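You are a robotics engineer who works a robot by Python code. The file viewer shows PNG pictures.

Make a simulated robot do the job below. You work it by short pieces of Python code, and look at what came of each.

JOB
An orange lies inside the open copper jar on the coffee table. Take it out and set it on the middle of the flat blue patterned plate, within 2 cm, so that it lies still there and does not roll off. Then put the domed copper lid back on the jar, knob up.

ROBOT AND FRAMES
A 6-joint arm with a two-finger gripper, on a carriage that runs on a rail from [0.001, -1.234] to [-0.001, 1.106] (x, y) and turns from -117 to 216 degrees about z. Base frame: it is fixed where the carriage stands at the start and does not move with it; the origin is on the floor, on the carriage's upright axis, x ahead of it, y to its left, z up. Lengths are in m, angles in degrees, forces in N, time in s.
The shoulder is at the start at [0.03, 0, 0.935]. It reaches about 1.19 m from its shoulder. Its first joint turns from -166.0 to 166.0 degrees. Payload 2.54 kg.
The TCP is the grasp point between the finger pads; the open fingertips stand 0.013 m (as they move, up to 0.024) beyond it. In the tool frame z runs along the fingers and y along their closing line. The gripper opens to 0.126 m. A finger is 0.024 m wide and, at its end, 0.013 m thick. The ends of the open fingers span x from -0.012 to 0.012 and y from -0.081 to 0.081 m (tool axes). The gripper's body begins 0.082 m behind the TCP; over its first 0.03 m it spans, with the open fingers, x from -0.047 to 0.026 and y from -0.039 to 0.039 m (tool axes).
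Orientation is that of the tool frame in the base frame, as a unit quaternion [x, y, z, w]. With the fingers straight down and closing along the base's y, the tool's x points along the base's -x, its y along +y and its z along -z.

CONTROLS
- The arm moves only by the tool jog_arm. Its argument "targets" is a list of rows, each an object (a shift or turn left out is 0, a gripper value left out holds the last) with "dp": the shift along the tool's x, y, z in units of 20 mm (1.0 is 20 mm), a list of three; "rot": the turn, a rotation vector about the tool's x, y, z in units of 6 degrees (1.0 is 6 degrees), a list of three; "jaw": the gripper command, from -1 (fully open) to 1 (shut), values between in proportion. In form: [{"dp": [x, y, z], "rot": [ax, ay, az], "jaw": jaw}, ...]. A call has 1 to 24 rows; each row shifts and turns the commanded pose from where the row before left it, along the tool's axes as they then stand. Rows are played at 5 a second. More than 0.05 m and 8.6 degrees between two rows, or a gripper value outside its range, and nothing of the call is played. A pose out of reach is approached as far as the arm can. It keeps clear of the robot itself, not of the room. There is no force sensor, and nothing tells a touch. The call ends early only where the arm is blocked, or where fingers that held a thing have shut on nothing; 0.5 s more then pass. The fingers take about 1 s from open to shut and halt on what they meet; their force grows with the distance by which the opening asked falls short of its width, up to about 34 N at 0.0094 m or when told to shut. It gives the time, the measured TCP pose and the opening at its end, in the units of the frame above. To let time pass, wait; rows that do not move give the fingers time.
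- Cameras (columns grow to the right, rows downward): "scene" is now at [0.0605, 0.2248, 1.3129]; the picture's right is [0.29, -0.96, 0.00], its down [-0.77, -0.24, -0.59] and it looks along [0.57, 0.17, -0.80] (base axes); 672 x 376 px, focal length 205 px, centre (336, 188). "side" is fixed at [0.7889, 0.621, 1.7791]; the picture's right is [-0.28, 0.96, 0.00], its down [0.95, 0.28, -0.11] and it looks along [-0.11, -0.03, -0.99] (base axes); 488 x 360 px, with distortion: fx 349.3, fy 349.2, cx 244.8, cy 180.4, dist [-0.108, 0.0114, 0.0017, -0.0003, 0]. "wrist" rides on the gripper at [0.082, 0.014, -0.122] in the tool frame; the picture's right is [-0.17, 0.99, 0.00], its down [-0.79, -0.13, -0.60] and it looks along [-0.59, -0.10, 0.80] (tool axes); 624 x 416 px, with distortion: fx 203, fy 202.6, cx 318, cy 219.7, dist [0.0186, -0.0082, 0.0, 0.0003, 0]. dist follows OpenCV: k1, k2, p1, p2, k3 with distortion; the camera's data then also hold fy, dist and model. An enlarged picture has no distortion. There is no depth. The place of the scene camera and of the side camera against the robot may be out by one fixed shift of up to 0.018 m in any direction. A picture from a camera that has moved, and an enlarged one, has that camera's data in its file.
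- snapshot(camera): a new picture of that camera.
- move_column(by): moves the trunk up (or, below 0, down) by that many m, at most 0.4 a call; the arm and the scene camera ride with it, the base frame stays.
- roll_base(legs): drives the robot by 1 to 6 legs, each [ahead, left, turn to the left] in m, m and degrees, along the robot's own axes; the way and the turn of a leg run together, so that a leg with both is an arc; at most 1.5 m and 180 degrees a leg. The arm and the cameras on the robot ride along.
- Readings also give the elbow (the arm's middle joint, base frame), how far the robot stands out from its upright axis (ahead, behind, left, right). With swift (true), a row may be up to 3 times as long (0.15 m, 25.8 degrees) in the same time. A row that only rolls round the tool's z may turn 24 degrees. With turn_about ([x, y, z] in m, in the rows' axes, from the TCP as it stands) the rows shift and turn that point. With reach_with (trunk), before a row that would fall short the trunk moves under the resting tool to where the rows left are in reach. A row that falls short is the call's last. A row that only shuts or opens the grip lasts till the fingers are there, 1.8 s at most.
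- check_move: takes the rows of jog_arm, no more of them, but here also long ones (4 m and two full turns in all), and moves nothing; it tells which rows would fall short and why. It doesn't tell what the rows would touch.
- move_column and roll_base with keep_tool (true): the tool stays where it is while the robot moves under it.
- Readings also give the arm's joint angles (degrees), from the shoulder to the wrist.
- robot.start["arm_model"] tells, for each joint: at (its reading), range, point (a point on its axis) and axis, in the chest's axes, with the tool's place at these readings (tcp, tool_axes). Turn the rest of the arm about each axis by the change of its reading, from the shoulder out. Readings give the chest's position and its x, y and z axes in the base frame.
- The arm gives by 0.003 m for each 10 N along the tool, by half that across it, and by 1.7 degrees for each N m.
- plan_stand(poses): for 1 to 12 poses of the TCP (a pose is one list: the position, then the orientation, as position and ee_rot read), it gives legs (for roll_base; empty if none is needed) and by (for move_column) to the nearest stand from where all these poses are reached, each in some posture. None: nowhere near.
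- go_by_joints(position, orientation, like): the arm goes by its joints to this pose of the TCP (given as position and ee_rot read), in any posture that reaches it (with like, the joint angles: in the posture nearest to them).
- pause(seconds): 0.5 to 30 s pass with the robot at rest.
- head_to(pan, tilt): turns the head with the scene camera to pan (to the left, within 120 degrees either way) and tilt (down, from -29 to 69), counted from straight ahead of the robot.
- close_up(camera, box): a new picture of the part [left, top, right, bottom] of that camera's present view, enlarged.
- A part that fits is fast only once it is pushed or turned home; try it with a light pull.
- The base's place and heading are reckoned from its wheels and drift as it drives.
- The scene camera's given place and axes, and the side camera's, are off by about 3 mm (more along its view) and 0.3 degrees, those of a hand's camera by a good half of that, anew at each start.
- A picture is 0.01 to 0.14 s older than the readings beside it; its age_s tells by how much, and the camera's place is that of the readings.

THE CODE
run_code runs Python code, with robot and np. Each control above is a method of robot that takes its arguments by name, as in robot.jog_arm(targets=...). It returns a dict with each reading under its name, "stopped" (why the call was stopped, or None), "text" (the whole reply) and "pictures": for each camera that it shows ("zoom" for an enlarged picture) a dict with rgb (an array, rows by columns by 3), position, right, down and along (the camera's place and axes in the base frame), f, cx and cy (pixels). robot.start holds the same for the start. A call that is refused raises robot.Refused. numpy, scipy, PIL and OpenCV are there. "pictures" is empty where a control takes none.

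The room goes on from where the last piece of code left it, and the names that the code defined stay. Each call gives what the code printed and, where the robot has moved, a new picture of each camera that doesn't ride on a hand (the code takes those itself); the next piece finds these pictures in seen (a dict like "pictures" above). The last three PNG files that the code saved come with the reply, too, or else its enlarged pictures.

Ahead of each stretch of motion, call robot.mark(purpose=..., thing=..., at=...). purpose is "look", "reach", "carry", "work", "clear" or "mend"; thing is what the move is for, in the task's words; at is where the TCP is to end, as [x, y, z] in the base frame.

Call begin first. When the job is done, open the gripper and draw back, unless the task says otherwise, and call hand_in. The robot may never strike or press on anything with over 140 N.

Request:
begin()

```text
The code runs in /workdir/runs/start0.
time_s: 0.0
position: [0.5645, 0.0707, 0.9]
ee_rot: [0.0, 1.0, 0.0, 0.001]
grip_width: 0.1249
joint angles: [-7.5, 12.9, 0.0, 124.5, 0.0, 90.0, 7.5]
elbow: [0.1271, 0.0099, 1.3718]
trunk travel left (down, up): [-0.155, 0.335]
robot x, y, heading: [0.0024, -0.0031, -0.0]
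stands out: [0.612, 0.238, 1.336, 1.464]
chest position: [0.0005, -0.0004, 0.9342]
chest axes: [[1.0, 0.0, 0.0], [0.0, 1.0, 0.0], [0.0, 0.0, 1.0]]
head pan, tilt: [17.1, 53.6]
at 0 s; pictures: scene, side
```

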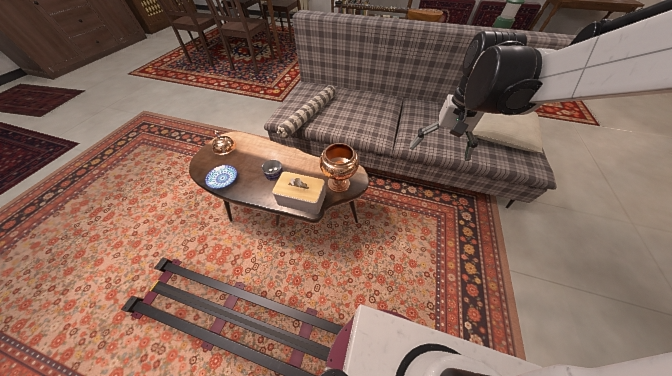

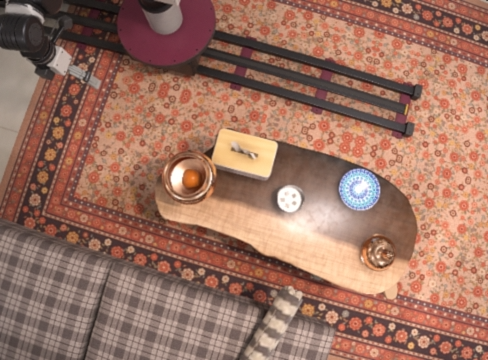

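```python
print(robot.start.keys())
print(robot.start['text'])
print(robot.start['arm_model'])
for k,v in robot.start['pictures'].items():
    print(k,{a:b for a,b in v.items() if a!='rgb'})
a=robot.close_up(camera='side',box=[148,137,230,219])
b=robot.close_up(camera='scene',box=[305,135,375,200])
c=robot.close_up(camera='scene',box=[190,125,260,195])
for r in (a,b,c):
    z=r['pictures']['zoom']; print(z['rgb'].shape,{a:b for a,b in z.items() if a!='rgb'})
```

```text
dict_keys(['stopped', 'text', 'time_s', 'position', 'ee_rot', 'grip_width', 'joint angles', 'elbow', 'trunk travel left (down, up)', 'robot x, y, heading', 'stands out', 'chest position', 'chest axes', 'head pan, tilt', 'pictures', 'arm_model'])
time_s: 0.0
position: [0.5645, 0.0707, 0.9]
ee_rot: [0.0, 1.0, 0.0, 0.001]
grip_width: 0.1249
joint angles: [-7.5, 12.9, 0.0, 124.5, 0.0, 90.0, 7.5]
elbow: [0.1271, 0.0099, 1.3718]
trunk travel left (down, up): [-0.155, 0.335]
robot x, y, heading: [0.0024, -0.0031, -0.0]
stands out: [0.612, 0.238, 1.336, 1.464]
chest position: [0.0005, -0.0004, 0.9342]
chest axes: [[1.0, 0.0, 0.0], [0.0, 1.0, 0.0], [0.0, 0.0, 1.0]]
head pan, tilt: [17.1, 53.6]
{'at': [-7.47, 12.86, 0.0, 124.52, 0.0, 90.0, 7.47], 'range': [[-164.0, 164.0], [-52.0, 84.0], [0.0, 0.0], [28.0, 167.0], [-164.0, 164.0], [-115.0, 115.0], [-172.0, 172.0]], 'point': [[0.03, 0.0, -0.178], [0.03, 0.0, 0.0], [0.0596, 0.0039, 0.1308], [0.1287, 0.0129, 0.436], [0.4659, 0.0571, 0.2021], [0.565, 0.0701, 0.2021], [0.5651, 0.0701, 0.1371]], 'axis': [[0.0, 0.0, -1.0], [0.0, 0.0, 0.0], [0.0, 0.0, 0.0], [0.0, 0.0, 0.0], [0.9915, 0.13, 0.0], [-0.13, 0.9915, -0.0001], [0.0, 0.0, -1.0]], 'slides': [False, False, False, False, False, False, False], 'tcp': [0.5651, 0.0701, -0.0336], 'tool_axes': [[-1.0, 0.0, 0.0], [0.0, 1.0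, 0.0], [0.0, 0.0, -1.0]]}
scene {'position': array([0.0605, 0.2248, 1.3129]), 'right': array([ 0.2948, -0.9556,  0.    ]), 'down': array([-0.769 , -0.2373, -0.5935]), 'along': array([ 0.5671,  0.175 , -0.8048]), 'f': 205.4, 'cx': 336.0, 'cy': 188.0, 'age_s': 0.028}
wrist {'position': array([0.483 , 0.0833, 1.0231]), 'right': array([1.655e-01, 9.862e-01, 7.000e-04]), 'down': array([ 0.7913, -0.1332,  0.5968]), 'along': array([ 0.5887, -0.0982, -0.8023]), 'f': 203.0, 'cx': 318.0, 'cy': 219.7, 'fy': 202.6, 'dist': array([ 0.0186, -0.0082,  0.    ,  0.0003,  0.    ]), 'model': 'radial', 'age_s': 0.03}
side {'position': array([0.7889, 0.621 , 1.7791]), 'right': array([-0.283 ,  0.9591,  0.    ]), 'down': array([ 0.9533,  0.2813, -0.11  ]), 'along': array([-0.1055, -0.0311, -0.9939]), 'f': 349.3, 'cx': 244.8, 'cy': 180.4, 'fy': 349.2, 'dist': array([-0.108 ,  0.0114,  0.0017, -0.0003,  0.    ]), 'model': 'radial', 'age_s': 0.024}
(360, 488, 3) {'position': array([0.7889, 0.621 , 1.7791]), 'right': array([-0.283 ,  0.9591,  0.    ]), 'down': array([ 0.9533,  0.2813, -0.11  ]), 'along': array([-0.1055, -0.0311, -0.9939]), 'f': 1516.0, 'cx': 488.2, 'cy': 190.7, 'age_s': 0.024}
(376, 672, 3) {'position': array([0.0605, 0.2248, 1.3129]), 'right': array([ 0.2948, -0.9556,  0.    ]), 'down': array([-0.769 , -0.2373, -0.5935]), 'along': array([ 0.5671,  0.175 , -0.8048]), 'f': 1187.9, 'cx': 312.9, 'cy': 306.6, 'age_s': 0.028}
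(376, 672, 3) {'position': array([0.0605, 0.2248, 1.3129]), 'right': array([ 0.2948, -0.9556,  0.    ]), 'down': array([-0.769 , -0.2373, -0.5935]), 'along': array([ 0.5671,  0.175 , -0.8048]), 'f': 1103.0, 'cx': 932.2, 'cy': 338.4, 'age_s': 0.028}
at 0 s; pictures: 002_zoom.png, 003_zoom.png, 004_zoom.png
```

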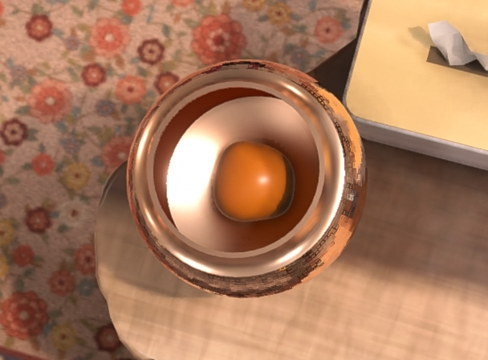

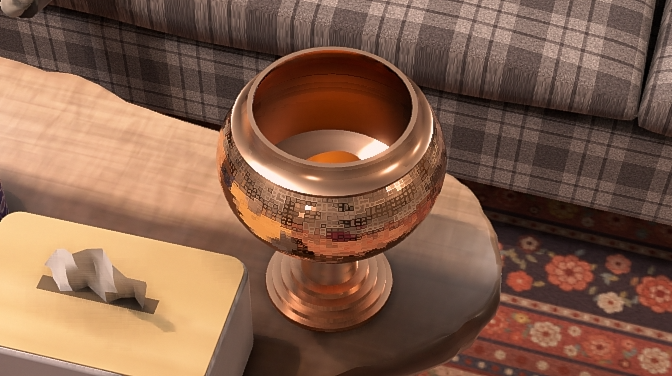

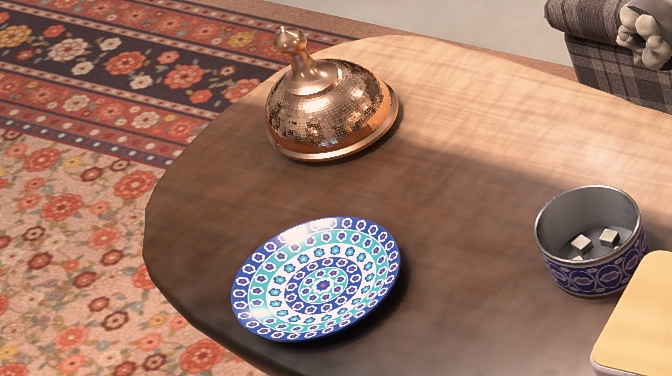

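```python
Zjs=a['pictures']['zoom']; Zjc=b['pictures']['zoom']; Zlc0=c['pictures']['zoom']
Zls=robot.close_up(camera='side',box=[348,222,408,282])['pictures']['zoom']
Zps=robot.close_up(camera='side',box=[330,159,390,219])['pictures']['zoom']
Zlc=robot.close_up(camera='scene',box=[205,128,245,162])['pictures']['zoom']
for z in (Zls,Zps,Zlc): print({a:b for a,b in z.items() if a!='rgb'})
import os; print(os.listdir('.'))
```

```text
{'position': array([0.7889, 0.621 , 1.7791]), 'right': array([-0.283 ,  0.9591,  0.    ]), 'down': array([ 0.9533,  0.2813, -0.11  ]), 'along': array([-0.1055, -0.0311, -0.9939]), 'f': 1997.8, 'cx': -537.2, 'cy': -240.3, 'age_s': 0.024}
{'position': array([0.7889, 0.621 , 1.7791]), 'right': array([-0.283 ,  0.9591,  0.    ]), 'down': array([ 0.9533,  0.2813, -0.11  ]), 'along': array([-0.1055, -0.0311, -0.9939]), 'f': 2049.9, 'cx': -442.7, 'cy': 128.6, 'age_s': 0.024}
{'position': array([0.0605, 0.2248, 1.3129]), 'right': array([ 0.2948, -0.9556,  0.    ]), 'down': array([-0.769 , -0.2373, -0.5935]), 'along': array([ 0.5671,  0.175 , -0.8048]), 'f': 2271.0, 'cx': 1563.5, 'cy': 663.5, 'age_s': 0.028}
['now.json', '.link', '.new', '.mark', '.shown', 'printed.txt', 'pics']
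at 0 s; pictures: 005_zoom.png, 006_zoom.png, 007_zoom.png
```

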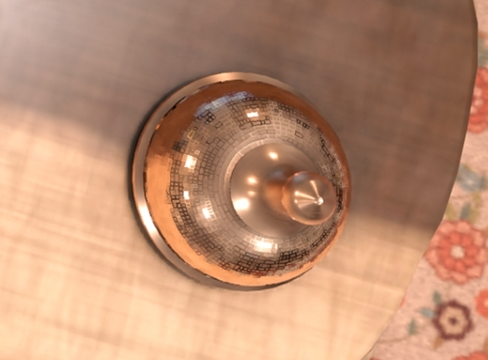

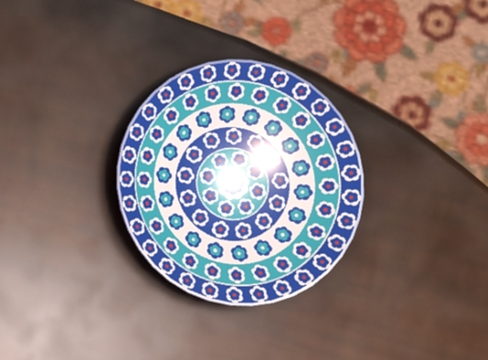

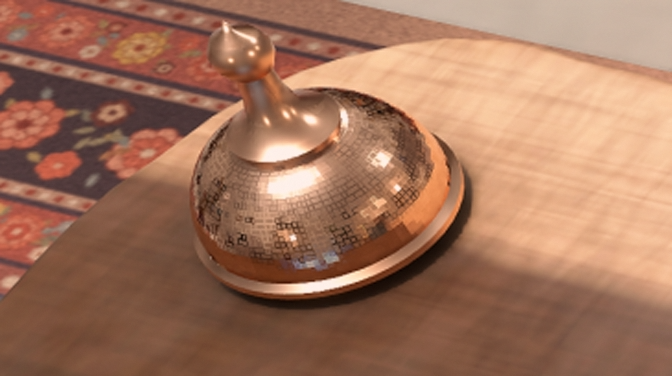

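```python
import cv2
from scipy.optimize import least_squares
from scipy.spatial.transform import Rotation as Rot
from PIL import Image, ImageDraw
def Kd(c):
    K=np.array([[c['f'],0,c['cx']],[0,c.get('fy',c['f']),c['cy']],[0,0,1.]])
    d=np.array(c.get('dist',np.zeros(5)),float)
    return K,d
def Rm(c):
    M=np.array([c['right'],c['down'],c['along']],float)
    u,s,v=np.linalg.svd(M); return u@v
def ray(c,uv):
    K,d=Kd(c)
    n=cv2.undistortPoints(np.array(uv,float).reshape(-1,1,2),K,d).reshape(-1,2)
    r=np.c_[n,np.ones(len(n))]@Rm(c)
    r/=np.linalg.norm(r,axis=1)[:,None]
    return r if np.ndim(uv)>1 else r[0]
def proj(c,P):
    K,d=Kd(c); P=np.array(P,float)
    X=(P.reshape(-1,3)-c['position'])@Rm(c).T
    uv=cv2.projectPoints(X,np.zeros(3),np.zeros(3),K,d)[0].reshape(-1,2)
    return uv if P.ndim>1 else uv[0]
def tri(*obs):
    A=np.zeros((3,3));B=np.zeros(3);L=[]
    for c,uv in obs:
        r=ray(c,uv);M=np.eye(3)-np.outer(r,r);A+=M;B+=M@c['position'];L.append((M,c['position']))
    p=np.linalg.solve(A,B)
    return p,[np.linalg.norm(M@(p-o)) for M,o in L]
def onz(c,uv,z):
    r=np.atleast_2d(ray(c,uv));t=(z-c['position'][2])/r[:,2]
    P=c['position']+r*t[:,None]
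    return P if np.ndim(uv)>1 else P[0]
np.set_printoptions(precision=4,suppress=True)
print('knob tip',tri((Zls,(320,201)),(Zlc,(225,23))))
print('knob ball',tri((Zls,(310,197)),(Zlc,(241,53))))
print('plate',tri((Zps,(233,184)),(Zlc0,(323,285.5))))
print('jar rim',tri((Zjs,(236,170)),(Zjc,(332,109))))
def big(c,name,s=2,pts=None,lines=None):
    im=Image.fromarray(c['rgb'].astype('uint8')).resize((c['rgb'].shape[1]*s,c['rgb'].shape[0]*s),Image.LANCZOS)
    d=ImageDraw.Draw(im)
    for P in (lines or []):
        uv=(proj(c,P)+0.0)*s
        d.line([tuple(x) for x in uv],fill=(0,255,0),width=1)
    for P in (pts or []):
        u,v=(proj(c,P))*s
        d.ellipse([u-2,v-2,u+2,v+2],outline=(0,255,255))
    im.save(name)
big(Zjs,'a.png');big(Zjc,'b.png')
```

```text
knob tip (array([0.7663, 1.1479, 0.5773]), [np.float64(0.005286787397657381), np.float64(0.00528678739765745)])
knob ball (array([0.7658, 1.1491, 0.5587]), [np.float64(0.004649136352623748), np.float64(0.004649136352623799)])
plate (array([0.5545, 1.0159, 0.4474]), [np.float64(0.004920955317483662), np.float64(0.004920955317483671)])
jar rim (array([0.7072, 0.4053, 0.6623]), [np.float64(0.003416983270927768), np.float64(0.0034169832709276637)])
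at 0 s; pictures: a.png, b.png
```

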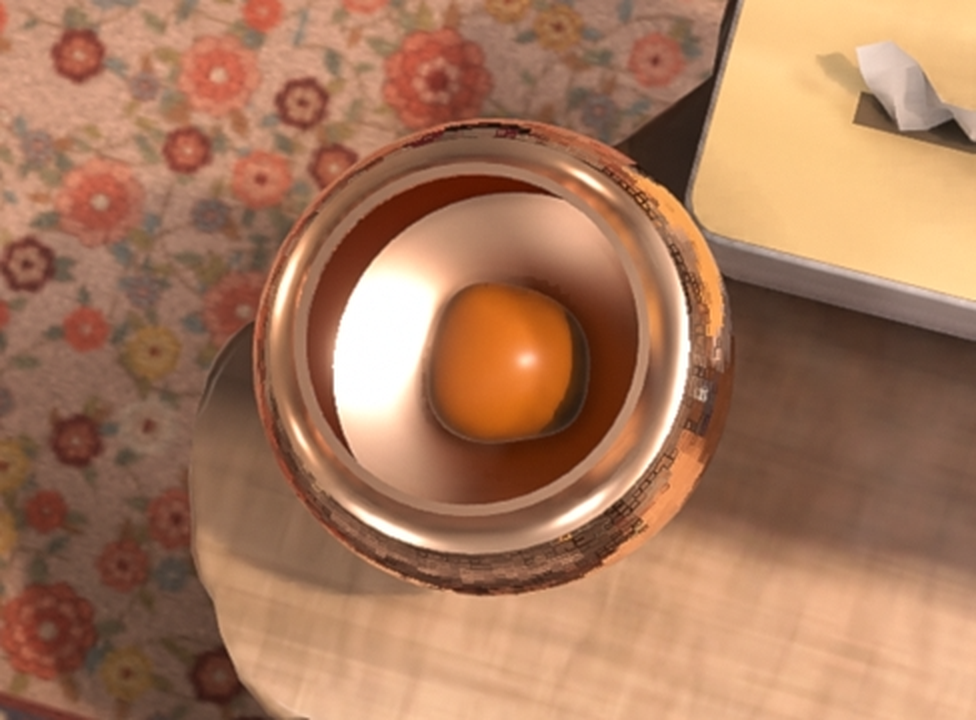

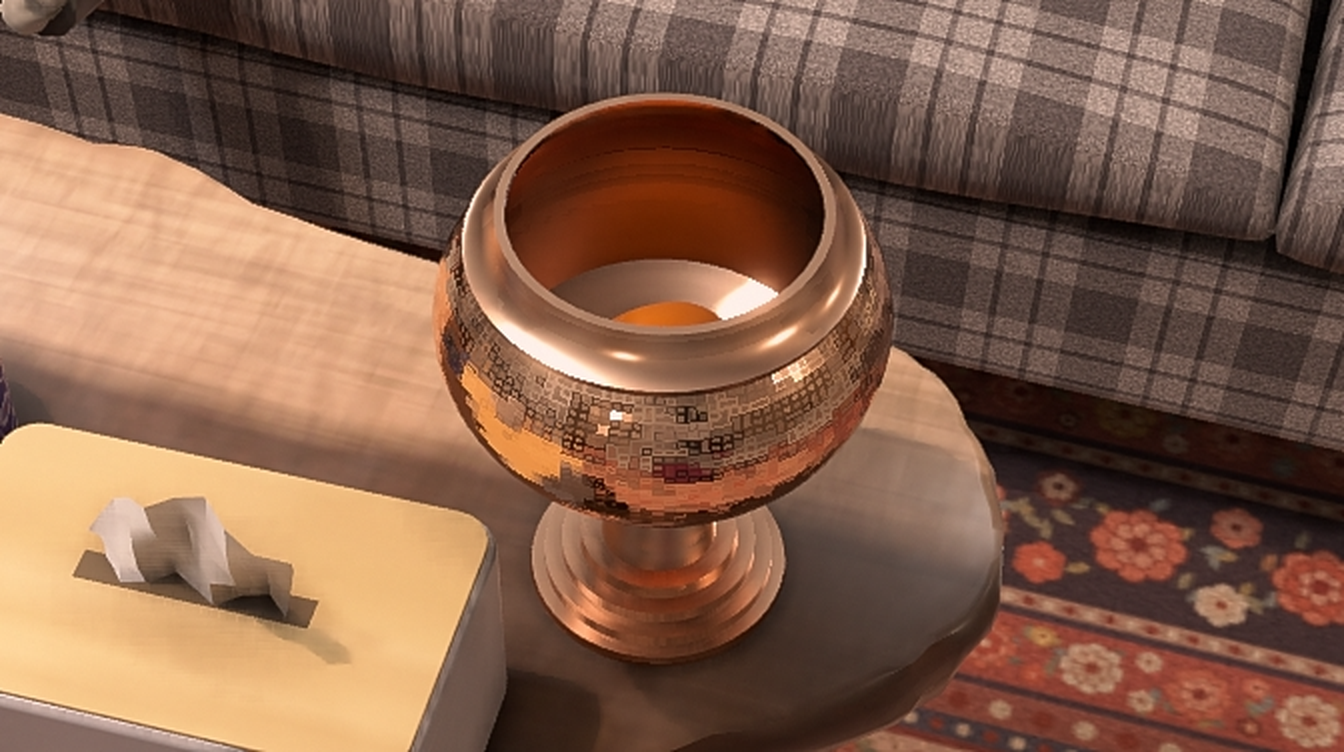

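```python
W0=robot.snapshot(camera='wrist')['pictures']['wrist']
uv=proj(W0,[0.707,0.405,0.60]);print(uv)
Zjw=robot.close_up(camera='wrist',box=[int(uv[0]-75),int(uv[1]-60),int(uv[0]+75),int(uv[1]+60)])['pictures']['zoom']
Zgs=robot.close_up(camera='side',box=[45,40,115,100])['pictures']['zoom']
Zgc=robot.close_up(camera='scene',box=[400,105,490,165])['pictures']['zoom']
big(Zjw,'a.png');big(Zgs,'b.png');big(Zgc,'c.png')
```

```text
[483.0468 164.7536]
at 0 s; pictures: a.png, b.png, c.png
```

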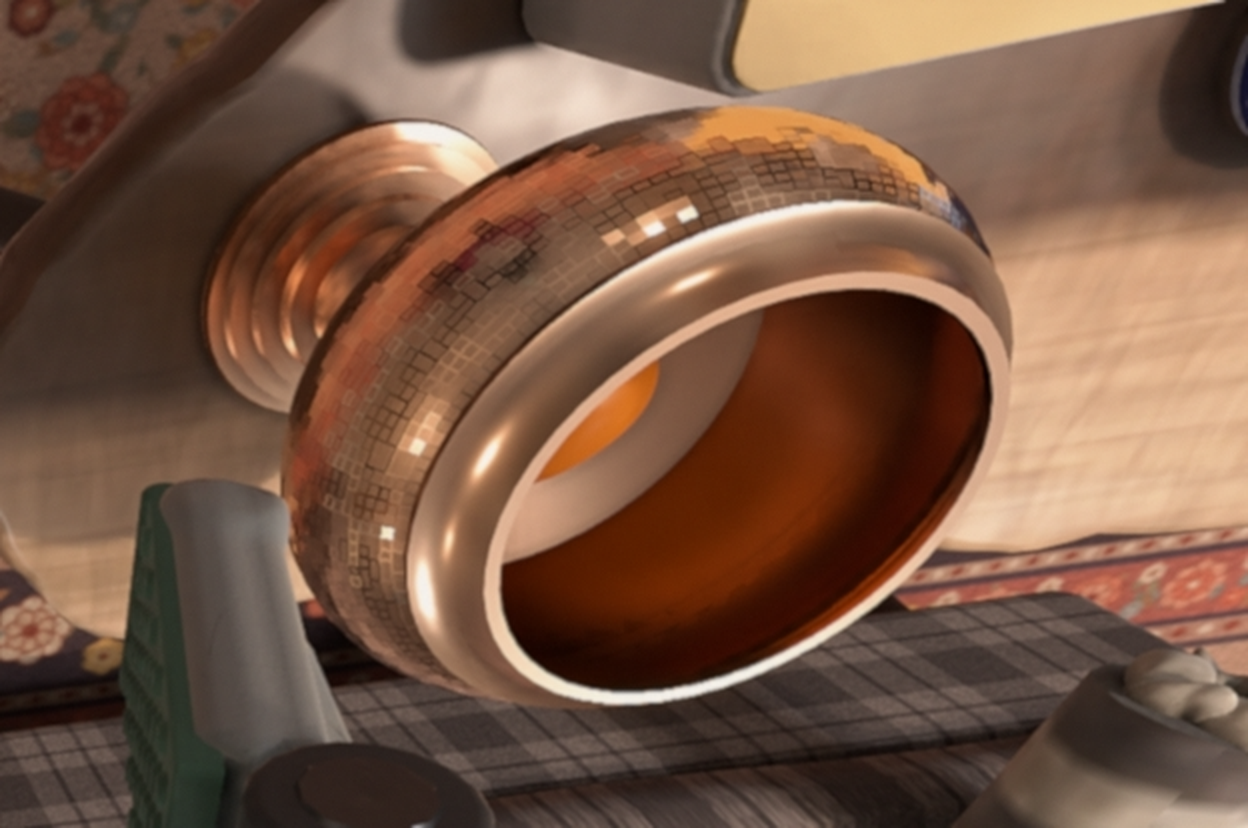

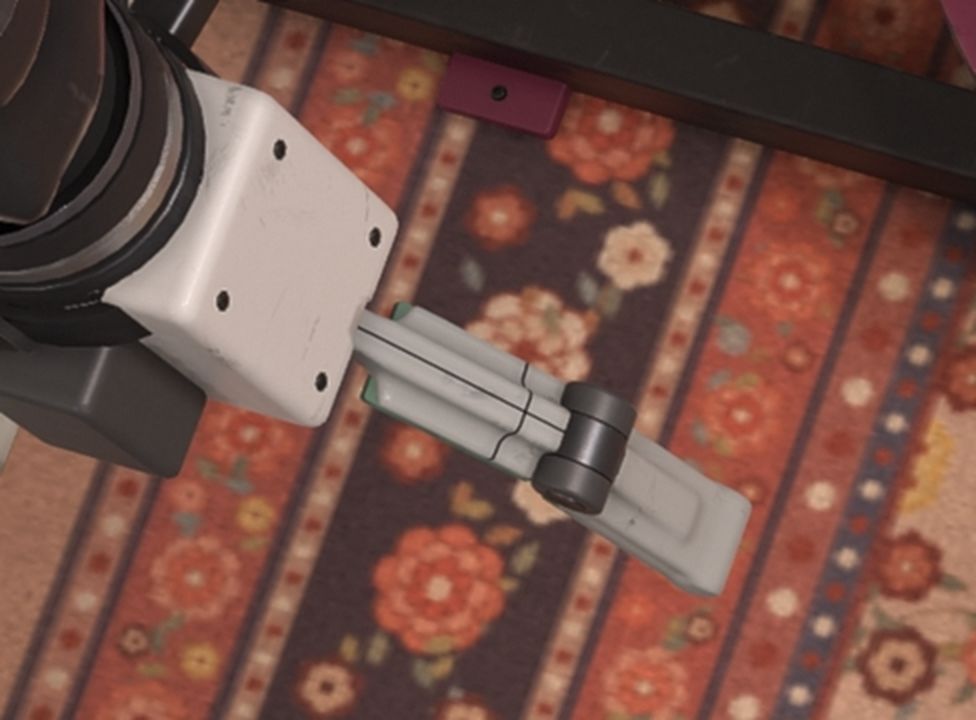

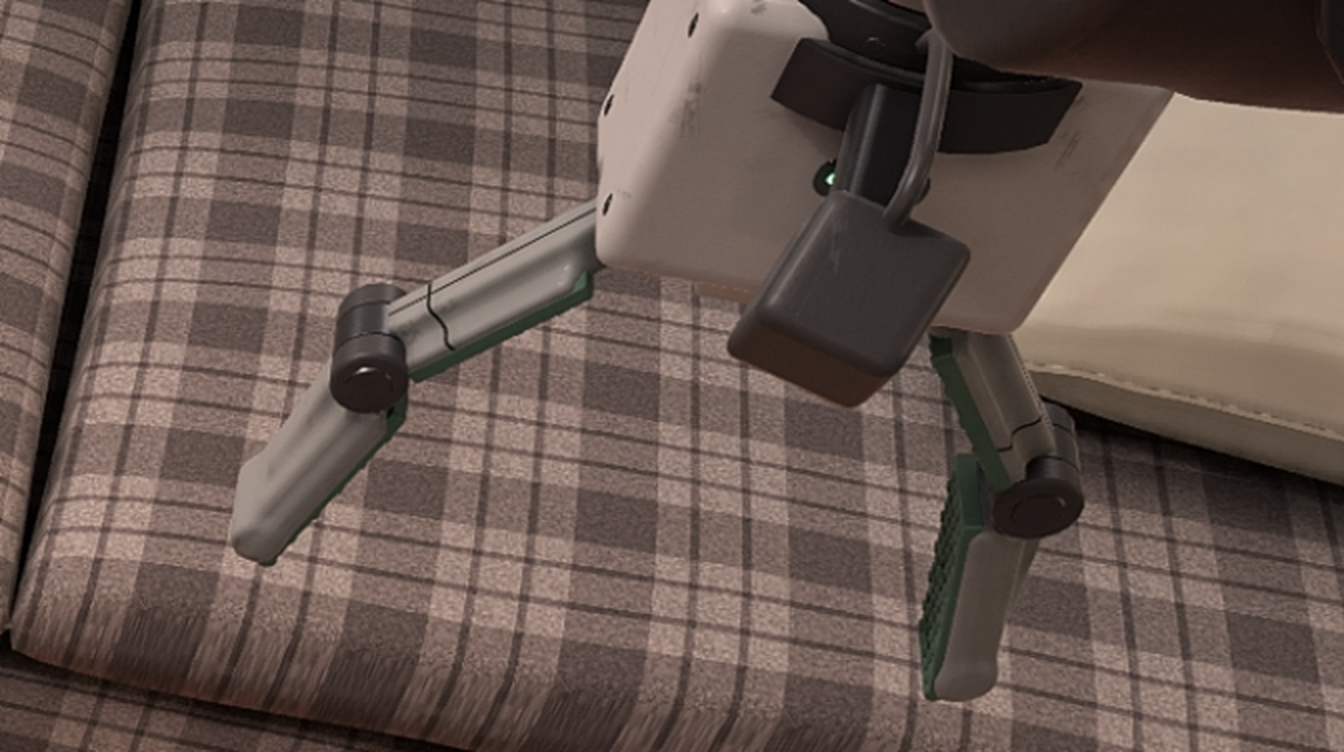

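```python
T0=np.array(robot.start['position'])
for c,uv,P in [(Zgc,(272/2,565/2),T0+[-0.011,0.0625,-0.013]),(Zgc,(928/2,699/2),T0+[-0.011,-0.0625,-0.013]),(Zgs,(737/2,551/2),T0+[0,0.0755,-0.013])]:
    r=ray(c,uv);M=np.eye(3)-np.outer(r,r);print(proj(c,P)*2,np.array(uv)*2,'shift',M@(P-c['position']),r)
rim_w=np.array([(501,575),(510,525),(540,480),(600,408),(660,360),(760,307),(860,289),(940,308),(982,355),(989,400),(960,490),(900,568),(800,643),(700,682),(630,690),(560,675),(515,635)])/2
rim_c=np.array([(504,212),(520,162),(570,122),(665,100),(760,124),(808,168),(824,215),(810,260),(760,303),(665,326),(570,303),(520,260)])/2
rim_s=np.array([(306,340),(330,253),(390,197),(470,175),(560,197),(617,258),(638,340),(615,422),(555,483),(472,504),(390,482),(328,422)])/2
def circ(P):
    A=np.c_[2*P[:,:2],np.ones(len(P))];s=np.linalg.lstsq(A,(P[:,:2]**2).sum(1),rcond=None)[0]
    r=np.sqrt(s[2]+s[0]**2+s[1]**2);return np.r_[s[:2],r,np.std(np.linalg.norm(P[:,:2]-s[:2],axis=1))]
for z in (0.64,0.65,0.66,0.67,0.68):
    print(z,circ(onz(Zjw,rim_w,z)),circ(onz(Zjc,rim_c,z)),circ(onz(Zjs,rim_s,z)))
```

```text
[294.3209 596.0801] [272. 565.] shift [-0.0045 -0.0067 -0.004 ] [ 0.7563 -0.1291 -0.6414]
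[857.3045 710.0728] [928. 699.] shift [-0.0004  0.0118 -0.0069] [ 0.7187 -0.3328 -0.6105]
[748.9074 591.9815] [737. 551.] shift [ 0.008   0.004  -0.0042] [-0.2245 -0.4625 -0.8577]
0.64 [0.7204 0.4157 0.0631 0.0005] [0.7325 0.4162 0.0642 0.0003] [0.7062 0.3976 0.0629 0.0004]
0.65 [0.7143 0.407  0.0615 0.0005] [0.7226 0.4133 0.0632 0.0003] [0.7069 0.3996 0.0624 0.0004]
0.66 [0.7081 0.3983 0.0598 0.0005] [0.7126 0.4105 0.0623 0.0003] [0.7076 0.4015 0.0618 0.0004]
0.67 [0.7019 0.3897 0.0582 0.0005] [0.7026 0.4077 0.0613 0.0003] [0.7084 0.4035 0.0613 0.0004]
0.68 [0.6957 0.381  0.0565 0.0005] [0.6926 0.4048 0.0604 0.0003] [0.7091 0.4055 0.0607 0.0004]
at 0 s; pictures: none, as the robot has not moved
```

```python
Zos=robot.close_up(camera='side',box=[170,160,212,198])['pictures']['zoom']
big(Zos,'a.png');big(W0,'b.png')
Zoc=robot.close_up(camera='scene',box=[320,140,360,170])['pictures']['zoom']
big(Zoc,'c.png')
```

```text
at 0 s; pictures: a.png, b.png, c.png
```

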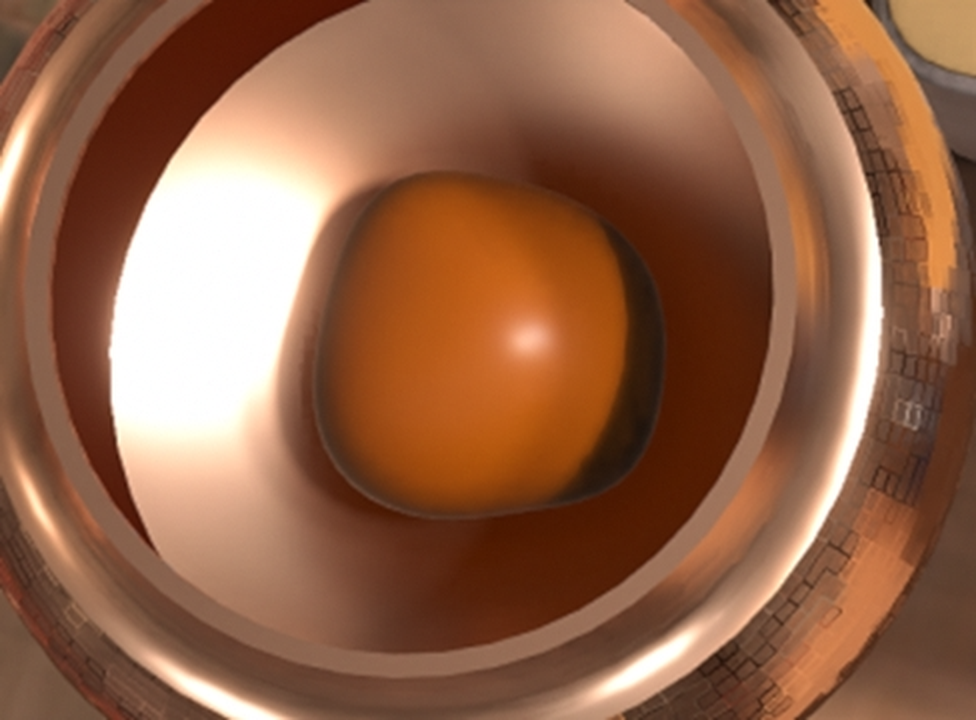

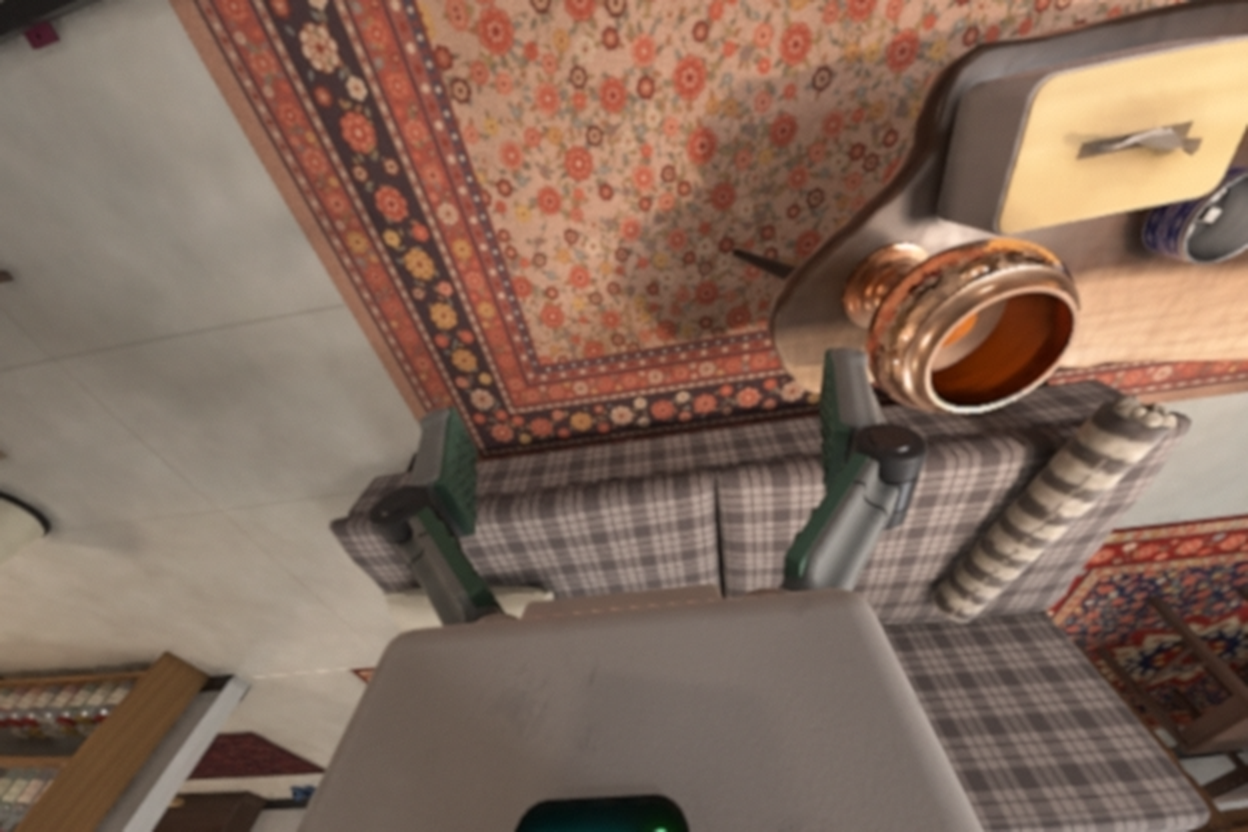

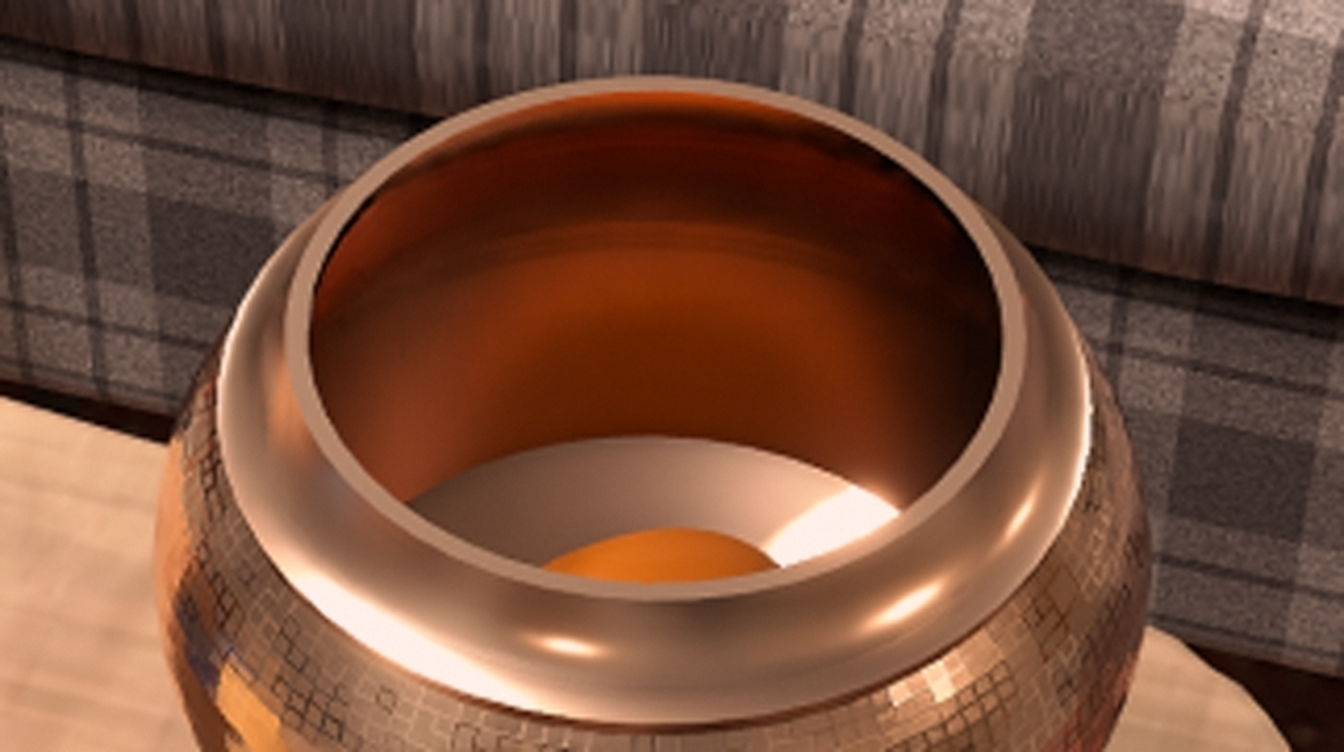

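```python
def sh(c,s):
    d=dict(c);d['position']=c['position']+np.array(s);return d
SS=np.array([0.0075,0.007,-0.009]); SC=np.array([0.005,-0.001,-0.014])
print(circ(onz(sh(Zjs,SS),rim_s,0.649)),circ(onz(sh(Zjc,SC),rim_c,0.649)),circ(onz(Zjw,rim_w,0.649)))
o_s=np.array([(440,171),(500,178),(560,193),(615,228),(650,275),(665,340),(660,400),(645,450),(610,487),(550,506),(460,519),(400,510),(350,478),(322,425),(316,370),(328,300),(350,235),(385,190)])/2
o_c=np.array([(546,567),(590,543),(640,531),(680,528),(725,535),(760,552),(779,566)])/2
o_w=np.array([(659,365),(656,392),(635,425),(590,456),(545,479)])/2
def res(x):
    out=[]
    for c,p in ((sh(Zos,SS),o_s),(sh(Zoc,SC),o_c),(Zjw,o_w)):
        r=ray(c,p);out+=list(np.linalg.norm(np.cross(r,x[:3]-c['position']),axis=1)-x[3])
    return out
s=least_squares(res,[0.714,0.407,0.55,0.03]);print(s.x,np.array(s.fun))
P=onz(sh(Zos,SS),o_s,s.x[2])
for ang in range(0,180,10):
    d=np.array([np.cos(np.radians(ang)),np.sin(np.radians(ang)),0]);q=P@d;print(ang,round(np.ptp(q),4),round((q.max()+q.min())/2-d@[0.715,0.408,0],4))
# floor edge
f_s=np.array([(155,550),(120,450),(111,350),(130,230),(180,130),(260,50),(350,2)])/2
f_c=np.array([(410,499),(500,457),(650,435),(800,460),(900,513)])/2
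f_w=np.array([(762,315),(735,390),(670,465),(590,522),(510,562)])/2
for z in (0.53,0.54,0.55,0.56): print(z,circ(onz(sh(Zos,SS),f_s,z)),[np.linalg.norm(onz(c,p,z)[:,:2]-[0.715,0.408],axis=1) for c,p in ((sh(Zoc,SC),f_c),(Zjw,f_w))])
# foot
ft_c=np.array([(532,570),(560,622),(660,662),(750,630),(786,565)])/2
ft_w=np.array([(280,410),(215,360),(203,290),(250,195),(330,135),(420,120),(490,160)])/2
for z in (0.42,0.43,0.44): print(z,circ(onz(sh(Zjc,SC),ft_c,z)),circ(onz(Zjw,ft_w,z)))
print('knob tip',tri((sh(Zls,SS),(320,201)),(sh(Zlc,SC),(225,23))))
print('knob ball',tri((sh(Zls,SS),(310,197)),(sh(Zlc,SC),(241,53))))
print('plate',tri((sh(Zps,SS),(233,184)),(sh(Zlc0,SC),(323,285.5))))
Zf1=robot.close_up(camera='wrist',box=[360,160,500,310])['pictures']['zoom']
Zf2=robot.close_up(camera='wrist',box=[160,190,300,330])['pictures']['zoom']
big(Zf1,'a.png');big(Zf2,'b.png')
```

```text
[0.715  0.4081 0.0619 0.0004] [0.7146 0.4087 0.062  0.0003] [0.7149 0.4079 0.0617 0.0005]
[0.7141 0.406  0.5518 0.0331] [ 0.0012 -0.0011 -0.0011 -0.0006 -0.0002 -0.0004 -0.      0.0014  0.001
 -0.0017 -0.001   0.001   0.0018  0.0005 -0.0012 -0.0023 -0.      0.002
  0.0002 -0.0006 -0.001  -0.0005  0.0004  0.0008  0.001   0.0012  0.0015
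  0.0004 -0.002  -0.0005]
0 0.0652 -0.0001
10 0.0644 -0.0013
20 0.0655 -0.0029
30 0.0662 -0.0035
40 0.0683 -0.0032
50 0.0702 -0.003
60 0.07 -0.0026
70 0.0688 -0.0016
80 0.0678 -0.0012
90 0.0651 -0.0009
100 0.0644 -0.001
110 0.0652 -0.0012
120 0.0656 -0.0017
130 0.0669 -0.0014
140 0.0671 -0.0015
150 0.0676 -0.0014
160 0.0666 -0.001
170 0.0661 -0.0004
0.53 [0.7127 0.4033 0.0735 0.0005] [array([0.0876, 0.09  , 0.0911, 0.0898, 0.0862]), array([0.0863, 0.0898, 0.0888, 0.0865, 0.0867])]
0.54 [0.7134 0.4051 0.0729 0.0004] [array([0.0795, 0.0807, 0.0812, 0.0804, 0.0782]), array([0.0783, 0.0804, 0.0789, 0.0771, 0.0787])]
0.55 [0.714  0.407  0.0723 0.0004] [array([0.0717, 0.0716, 0.0712, 0.0711, 0.0705]), array([0.0707, 0.0712, 0.069 , 0.0679, 0.0711])]
0.56 [0.7147 0.4088 0.0717 0.0004] [array([0.0645, 0.0627, 0.0613, 0.0621, 0.0634]), array([0.0636, 0.0621, 0.0591, 0.0588, 0.0641])]
0.42 [0.7204 0.4098 0.0594 0.0004] [0.7154 0.4094 0.0594 0.0006]
0.43 [0.7129 0.4076 0.0587 0.0004] [0.7116 0.404  0.0584 0.0006]
0.44 [0.7055 0.4055 0.058  0.0004] [0.7077 0.3986 0.0574 0.0006]
knob tip (array([0.7755, 1.1568, 0.5581]), [np.float64(0.00236283711200607), np.float64(0.002362837112005878)])
knob ball (array([0.775 , 1.1581, 0.5392]), [np.float64(0.001718342865042229), np.float64(0.0017183428650420546)])
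plate (array([0.5619, 1.0239, 0.4268]), [np.float64(0.0019914449205279783), np.float64(0.00199144492052833)])
at 0 s; pictures: a.png, b.png
```

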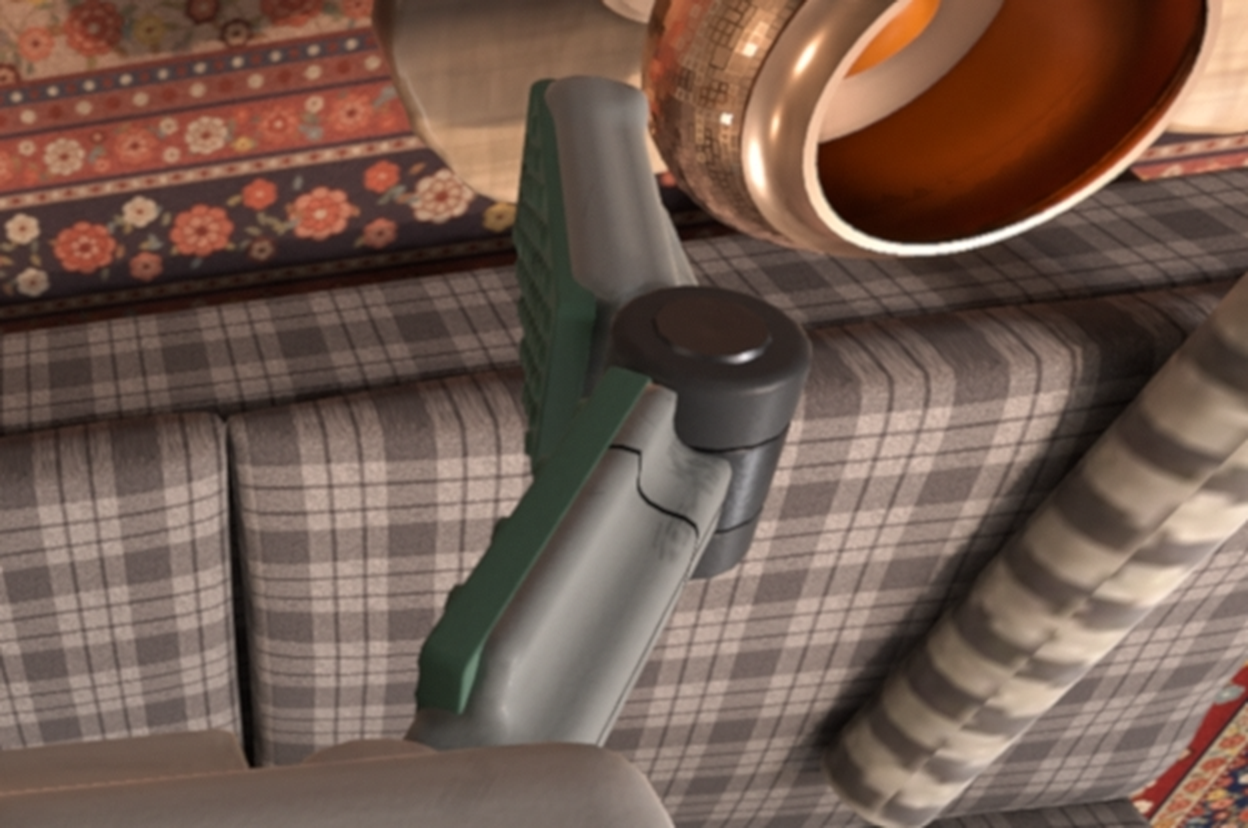

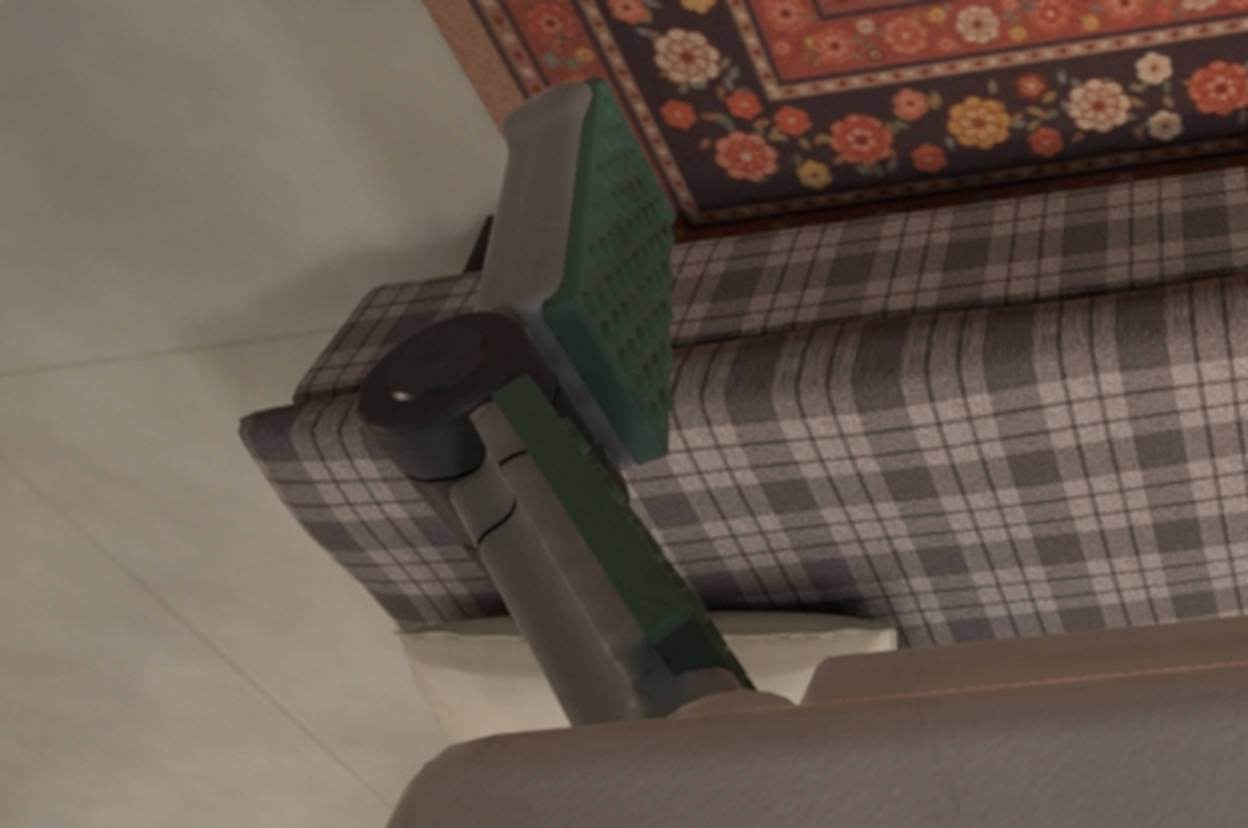

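```python
R0=Rot.from_quat(robot.start['ee_rot'])
def tool(P,T=T0,R=R0): return R.inv().apply(np.array(P)-T)
def onx(c,uv,x,T=T0,R=R0):
    o=tool(c['position'],T,R);r=R.inv().apply(ray(c,uv));return o+r*(x-o[0])/r[0]
G=sh(Zgc,SC)
for n,c,uv,uv2 in [('knuckle+',Zf1,(712,328),(366,383)),('knuckle-',Zf2,(432,368),(1040,510)),('tip+',Zf1,(537,82),(272,563)),('tip-',Zf2,(603,82),(927,697)),('padtop+',Zf1,(562,310),(404,415)),('padtop-',Zf2,(572,305),(962,527))]:
    p,e=tri((c,np.array(uv)/2),(G,np.array(uv2)/2));print(n,tool(p),e[0],onx(c,np.array(uv)/2,0.012),onx(c,np.array(uv)/2,0.015))
for n,c,uv in [('kn out',Zf1,(808,345)),('kn in',Zf1,(613,335)),('tip out',Zf1,(645,92)),('kn out-',Zf2,(359,405)),('tip out-',Zf2,(508,122))]:
    print(n,onx(c,np.array(uv)/2,0.012),onx(c,np.array(uv)/2,0.014))
for uv,uv2 in [((855,592),(605,265)),((402,634),(1012,333))]:
    p,e=tri((W0,np.array(uv)/2),(G,np.array(uv2)/2));print('body',tool(p),e[0],onx(W0,np.array(uv)/2,0.026))
def ony(c,uv,y,T=T0,R=R0):
    o=tool(c['position'],T,R);r=R.inv().apply(ray(c,uv));return o+r*(y-o[1])/r[1]
S=sh(Zgs,SS)
for uv in [(397,222),(322,425),(262,92),(185,322)]: print('side body',ony(S,np.array(uv)/2,0.039))
for uv in [(205,400),(178,475),(110,350),(80,420)]: print('side motor',ony(S,np.array(uv)/2,0.02),ony(S,np.array(uv)/2,0.0))
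for uv in [(608,390),(570,503)]: print('side kn',ony(S,np.array(uv)/2,0.073))
```

```text
knuckle+ [ 0.0101  0.0662 -0.0391] 0.0008482340132775448 [ 0.012   0.0647 -0.0425] [ 0.015   0.0624 -0.046 ]
knuckle- [ 0.0086 -0.0701 -0.0381] 0.001233366685297613 [ 0.012  -0.0663 -0.0436] [ 0.015  -0.0628 -0.047 ]
tip+ [0.0094 0.0702 0.0149] 0.0007248338811424336 [0.012  0.0683 0.0089] [0.015  0.0659 0.0032]
tip- [ 0.0062 -0.0751  0.0188] 0.0006189523033602016 [ 0.012  -0.0687  0.0073] [ 0.015  -0.0652  0.0017]
padtop+ [ 0.0083  0.0559 -0.0314] 0.0008154652553520538 [ 0.012   0.0537 -0.0372] [ 0.015   0.0519 -0.0409]
padtop- [ 0.0063 -0.06   -0.0286] 0.0012692571014599136 [ 0.012  -0.055  -0.0369] [ 0.015  -0.0521 -0.0407]
kn out [ 0.012   0.0707 -0.0463] [ 0.014   0.0691 -0.0485]
kn in [ 0.012   0.0565 -0.0417] [ 0.014   0.0552 -0.0441]
tip out [0.012  0.0784 0.0022] [ 0.014   0.0765 -0.0014]
kn out- [ 0.012  -0.0715 -0.0474] [ 0.014  -0.0691 -0.0496]
tip out- [ 0.012  -0.0787  0.0007] [ 0.014  -0.076  -0.0029]
body [ 0.0248  0.0352 -0.0877] 0.0016048934214965642 [ 0.026   0.0342 -0.0903]
body [ 0.0191 -0.0401 -0.0845] 0.0014095036582285683 [ 0.026  -0.0335 -0.0902]
side body [ 0.0226  0.039  -0.0869]
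side body [-0.0257  0.039  -0.0868]
side body [ 0.0233  0.039  -0.1412]
side body [-0.0267  0.039  -0.1385]
side motor [-0.0304  0.02   -0.0974] [-0.0228  0.     -0.0687]
side motor [-0.0477  0.02   -0.0971] [-0.0408  0.     -0.0683]
side motor [-0.0343  0.02   -0.1297] [-0.0269  0.     -0.1022]
side motor [-0.0504  0.02   -0.1307] [-0.0436  0.     -0.1032]
side kn [ 0.0111  0.073  -0.0477]
side kn [-0.0165  0.073  -0.0467]
at 0 s; pictures: none, as the robot has not moved
```

```python
def Rdown(yaw): return Rot.from_euler('z',yaw,degrees=True)*Rot.from_quat([0,1,0,0])
def jaw_of(w): return float(np.clip(1-2*w/0.126,-1,1))
state=dict(p=np.array(robot.start['position']),R=Rot.from_quat(robot.start['ee_rot']),jaw=-1.0)
def bez(C,n=400):
    C=np.array(C,float);t=np.linspace(0,1,n)[:,None,None];Q=np.repeat(C[None],n,0)
    while Q.shape[1]>1: Q=Q[:,:-1]*(1-t)+Q[:,1:]*t
    return Q[:,0]
def ease(n): 
    t=np.arange(1,n+1)/n; return t*t*(3-2*t)
def path(ctrl,R1,n,jaw1=None,jaw_span=(0,1),rot_span=(0,1),dense=None):
    Q=bez([state['p']]+list(ctrl)) if dense is None else dense
    L=np.r_[0,np.cumsum(np.linalg.norm(np.diff(Q,axis=0),axis=1))]
    s=ease(n);P=np.c_[[np.interp(s*L[-1],L,Q[:,i]) for i in range(3)]].T
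    rv=(state['R'].inv()*R1).as_rotvec();j0=state['jaw'];j1=j0 if jaw1 is None else jaw1
    f=lambda x,sp: float(np.clip((x-sp[0])/(sp[1]-sp[0]),0,1))
    return [(P[i],state['R']*Rot.from_rotvec(rv*f(s[i],rot_span)),j0+(j1-j0)*f(s[i],jaw_span)) for i in range(n)]
def rows(W):
    p,R=state['p'],state['R'];out=[]
    for q,S_,j in W:
        out.append(dict(dp=(R.inv().apply(q-p)/0.02).tolist(),rot=(np.degrees((R.inv()*S_).as_rotvec())/6).tolist(),jaw=float(j)));p,R=q,S_
    return out
def go(W):
    r=robot.jog_arm(targets=rows(W));upd(r);state['jaw']=W[-1][2]
    print('aim',W[-1][0],'err',state['p']-W[-1][0],np.degrees((state['R']*W[-1][1].inv()).as_rotvec()));return r
def upd(r):
    state['p']=np.array(r['position']);state['R']=Rot.from_quat(r['ee_rot']);state['r']=r;print(r['text'])
J=np.array([0.715,0.408,0.649])
W=path([[0.66,0.29,0.89],[0.715,0.408,0.82],[0.715,0.408,0.70]],Rdown(10),13,jaw_of(0.072),(0.1,0.9))
print(robot.check_move(targets=rows(W+[(np.array([0.715,0.408,0.56]),Rdown(10),0)]))['text'])
print(max(np.linalg.norm(r['dp']) for r in rows(W))*0.02)
q=lambda y:Rdown(y).as_quat().tolist()
print(robot.plan_stand(poses=[[0.562,1.024,0.465]+q(10),[0.775,1.157,0.53]+q(10),[0.715,0.408,0.80]+q(10)])['text'])
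```

```text
every row is in reach
0.05321340756263076
legs: [[-0.0006, 0.6759, 0.0]]
by: 0.0
at 0 s; pictures: scene, side
```

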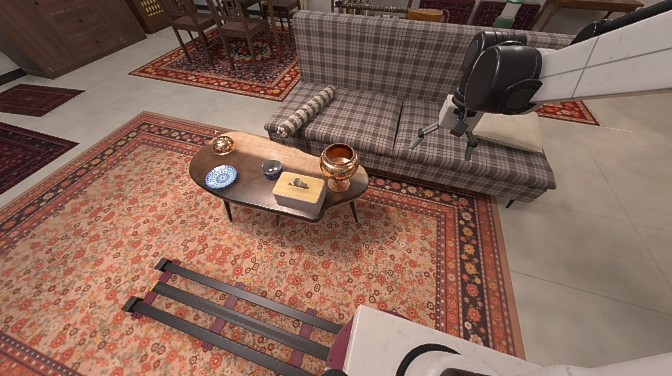

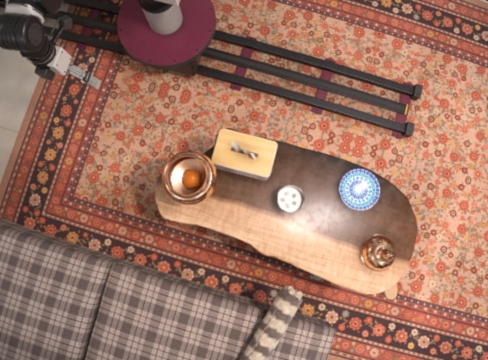

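```python
robot.mark(purpose='reach',thing='orange',at=[0.7145,0.407,0.565])
W=path([[0.66,0.29,0.89],[0.715,0.408,0.82],[0.715,0.408,0.70]],Rdown(10),15,jaw_of(0.072),(0.1,0.9))
r=go(W)
W1=robot.snapshot(camera='wrist')['pictures']['wrist']
Z1=robot.close_up(camera='wrist',box=[200,110,440,290])['pictures']['zoom']
th=np.linspace(0,2*np.pi,100)
def ring(c,r): return np.array(c)+np.c_[r*np.cos(th),r*np.sin(th),0*th]
big(Z1,'a.png',lines=[ring(J,0.0618)],pts=[[0.7141,0.406,0.5518]])
Z1c=robot.close_up(camera='scene',box=[300,115,380,175])['pictures']['zoom'];big(Z1c,'b.png')
```

```text
time_s: 3.5
position: [0.7147, 0.4069, 0.7008]
ee_rot: [-0.088, 0.996, -0.001, -0.002]
grip_width: 0.0708
joint angles: [-30.8, 55.7, 0.0, 127.3, -0.1, 90.2, 20.8]
elbow: [0.3469, 0.1887, 1.1892]
joints allow a turn about the tool's z of: [150.0, -190.0]
trunk travel left (down, up): [-0.155, 0.335]
robot x, y, heading: [0.0024, -0.0031, -0.0]
stands out: [0.767, 0.238, 1.336, 1.464]
chest position: [0.0005, -0.0004, 0.9342]
chest axes: [[1.0, 0.0, 0.0], [0.0, 1.0, 0.0], [0.0, 0.0, 1.0]]
head pan, tilt: [17.1, 53.6]
aim [0.715 0.408 0.7  ] err [-0.0003 -0.0011  0.0008] [-0.1341  0.2183  0.0983]
at 3 s; pictures: scene, side, a.png, b.png
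```

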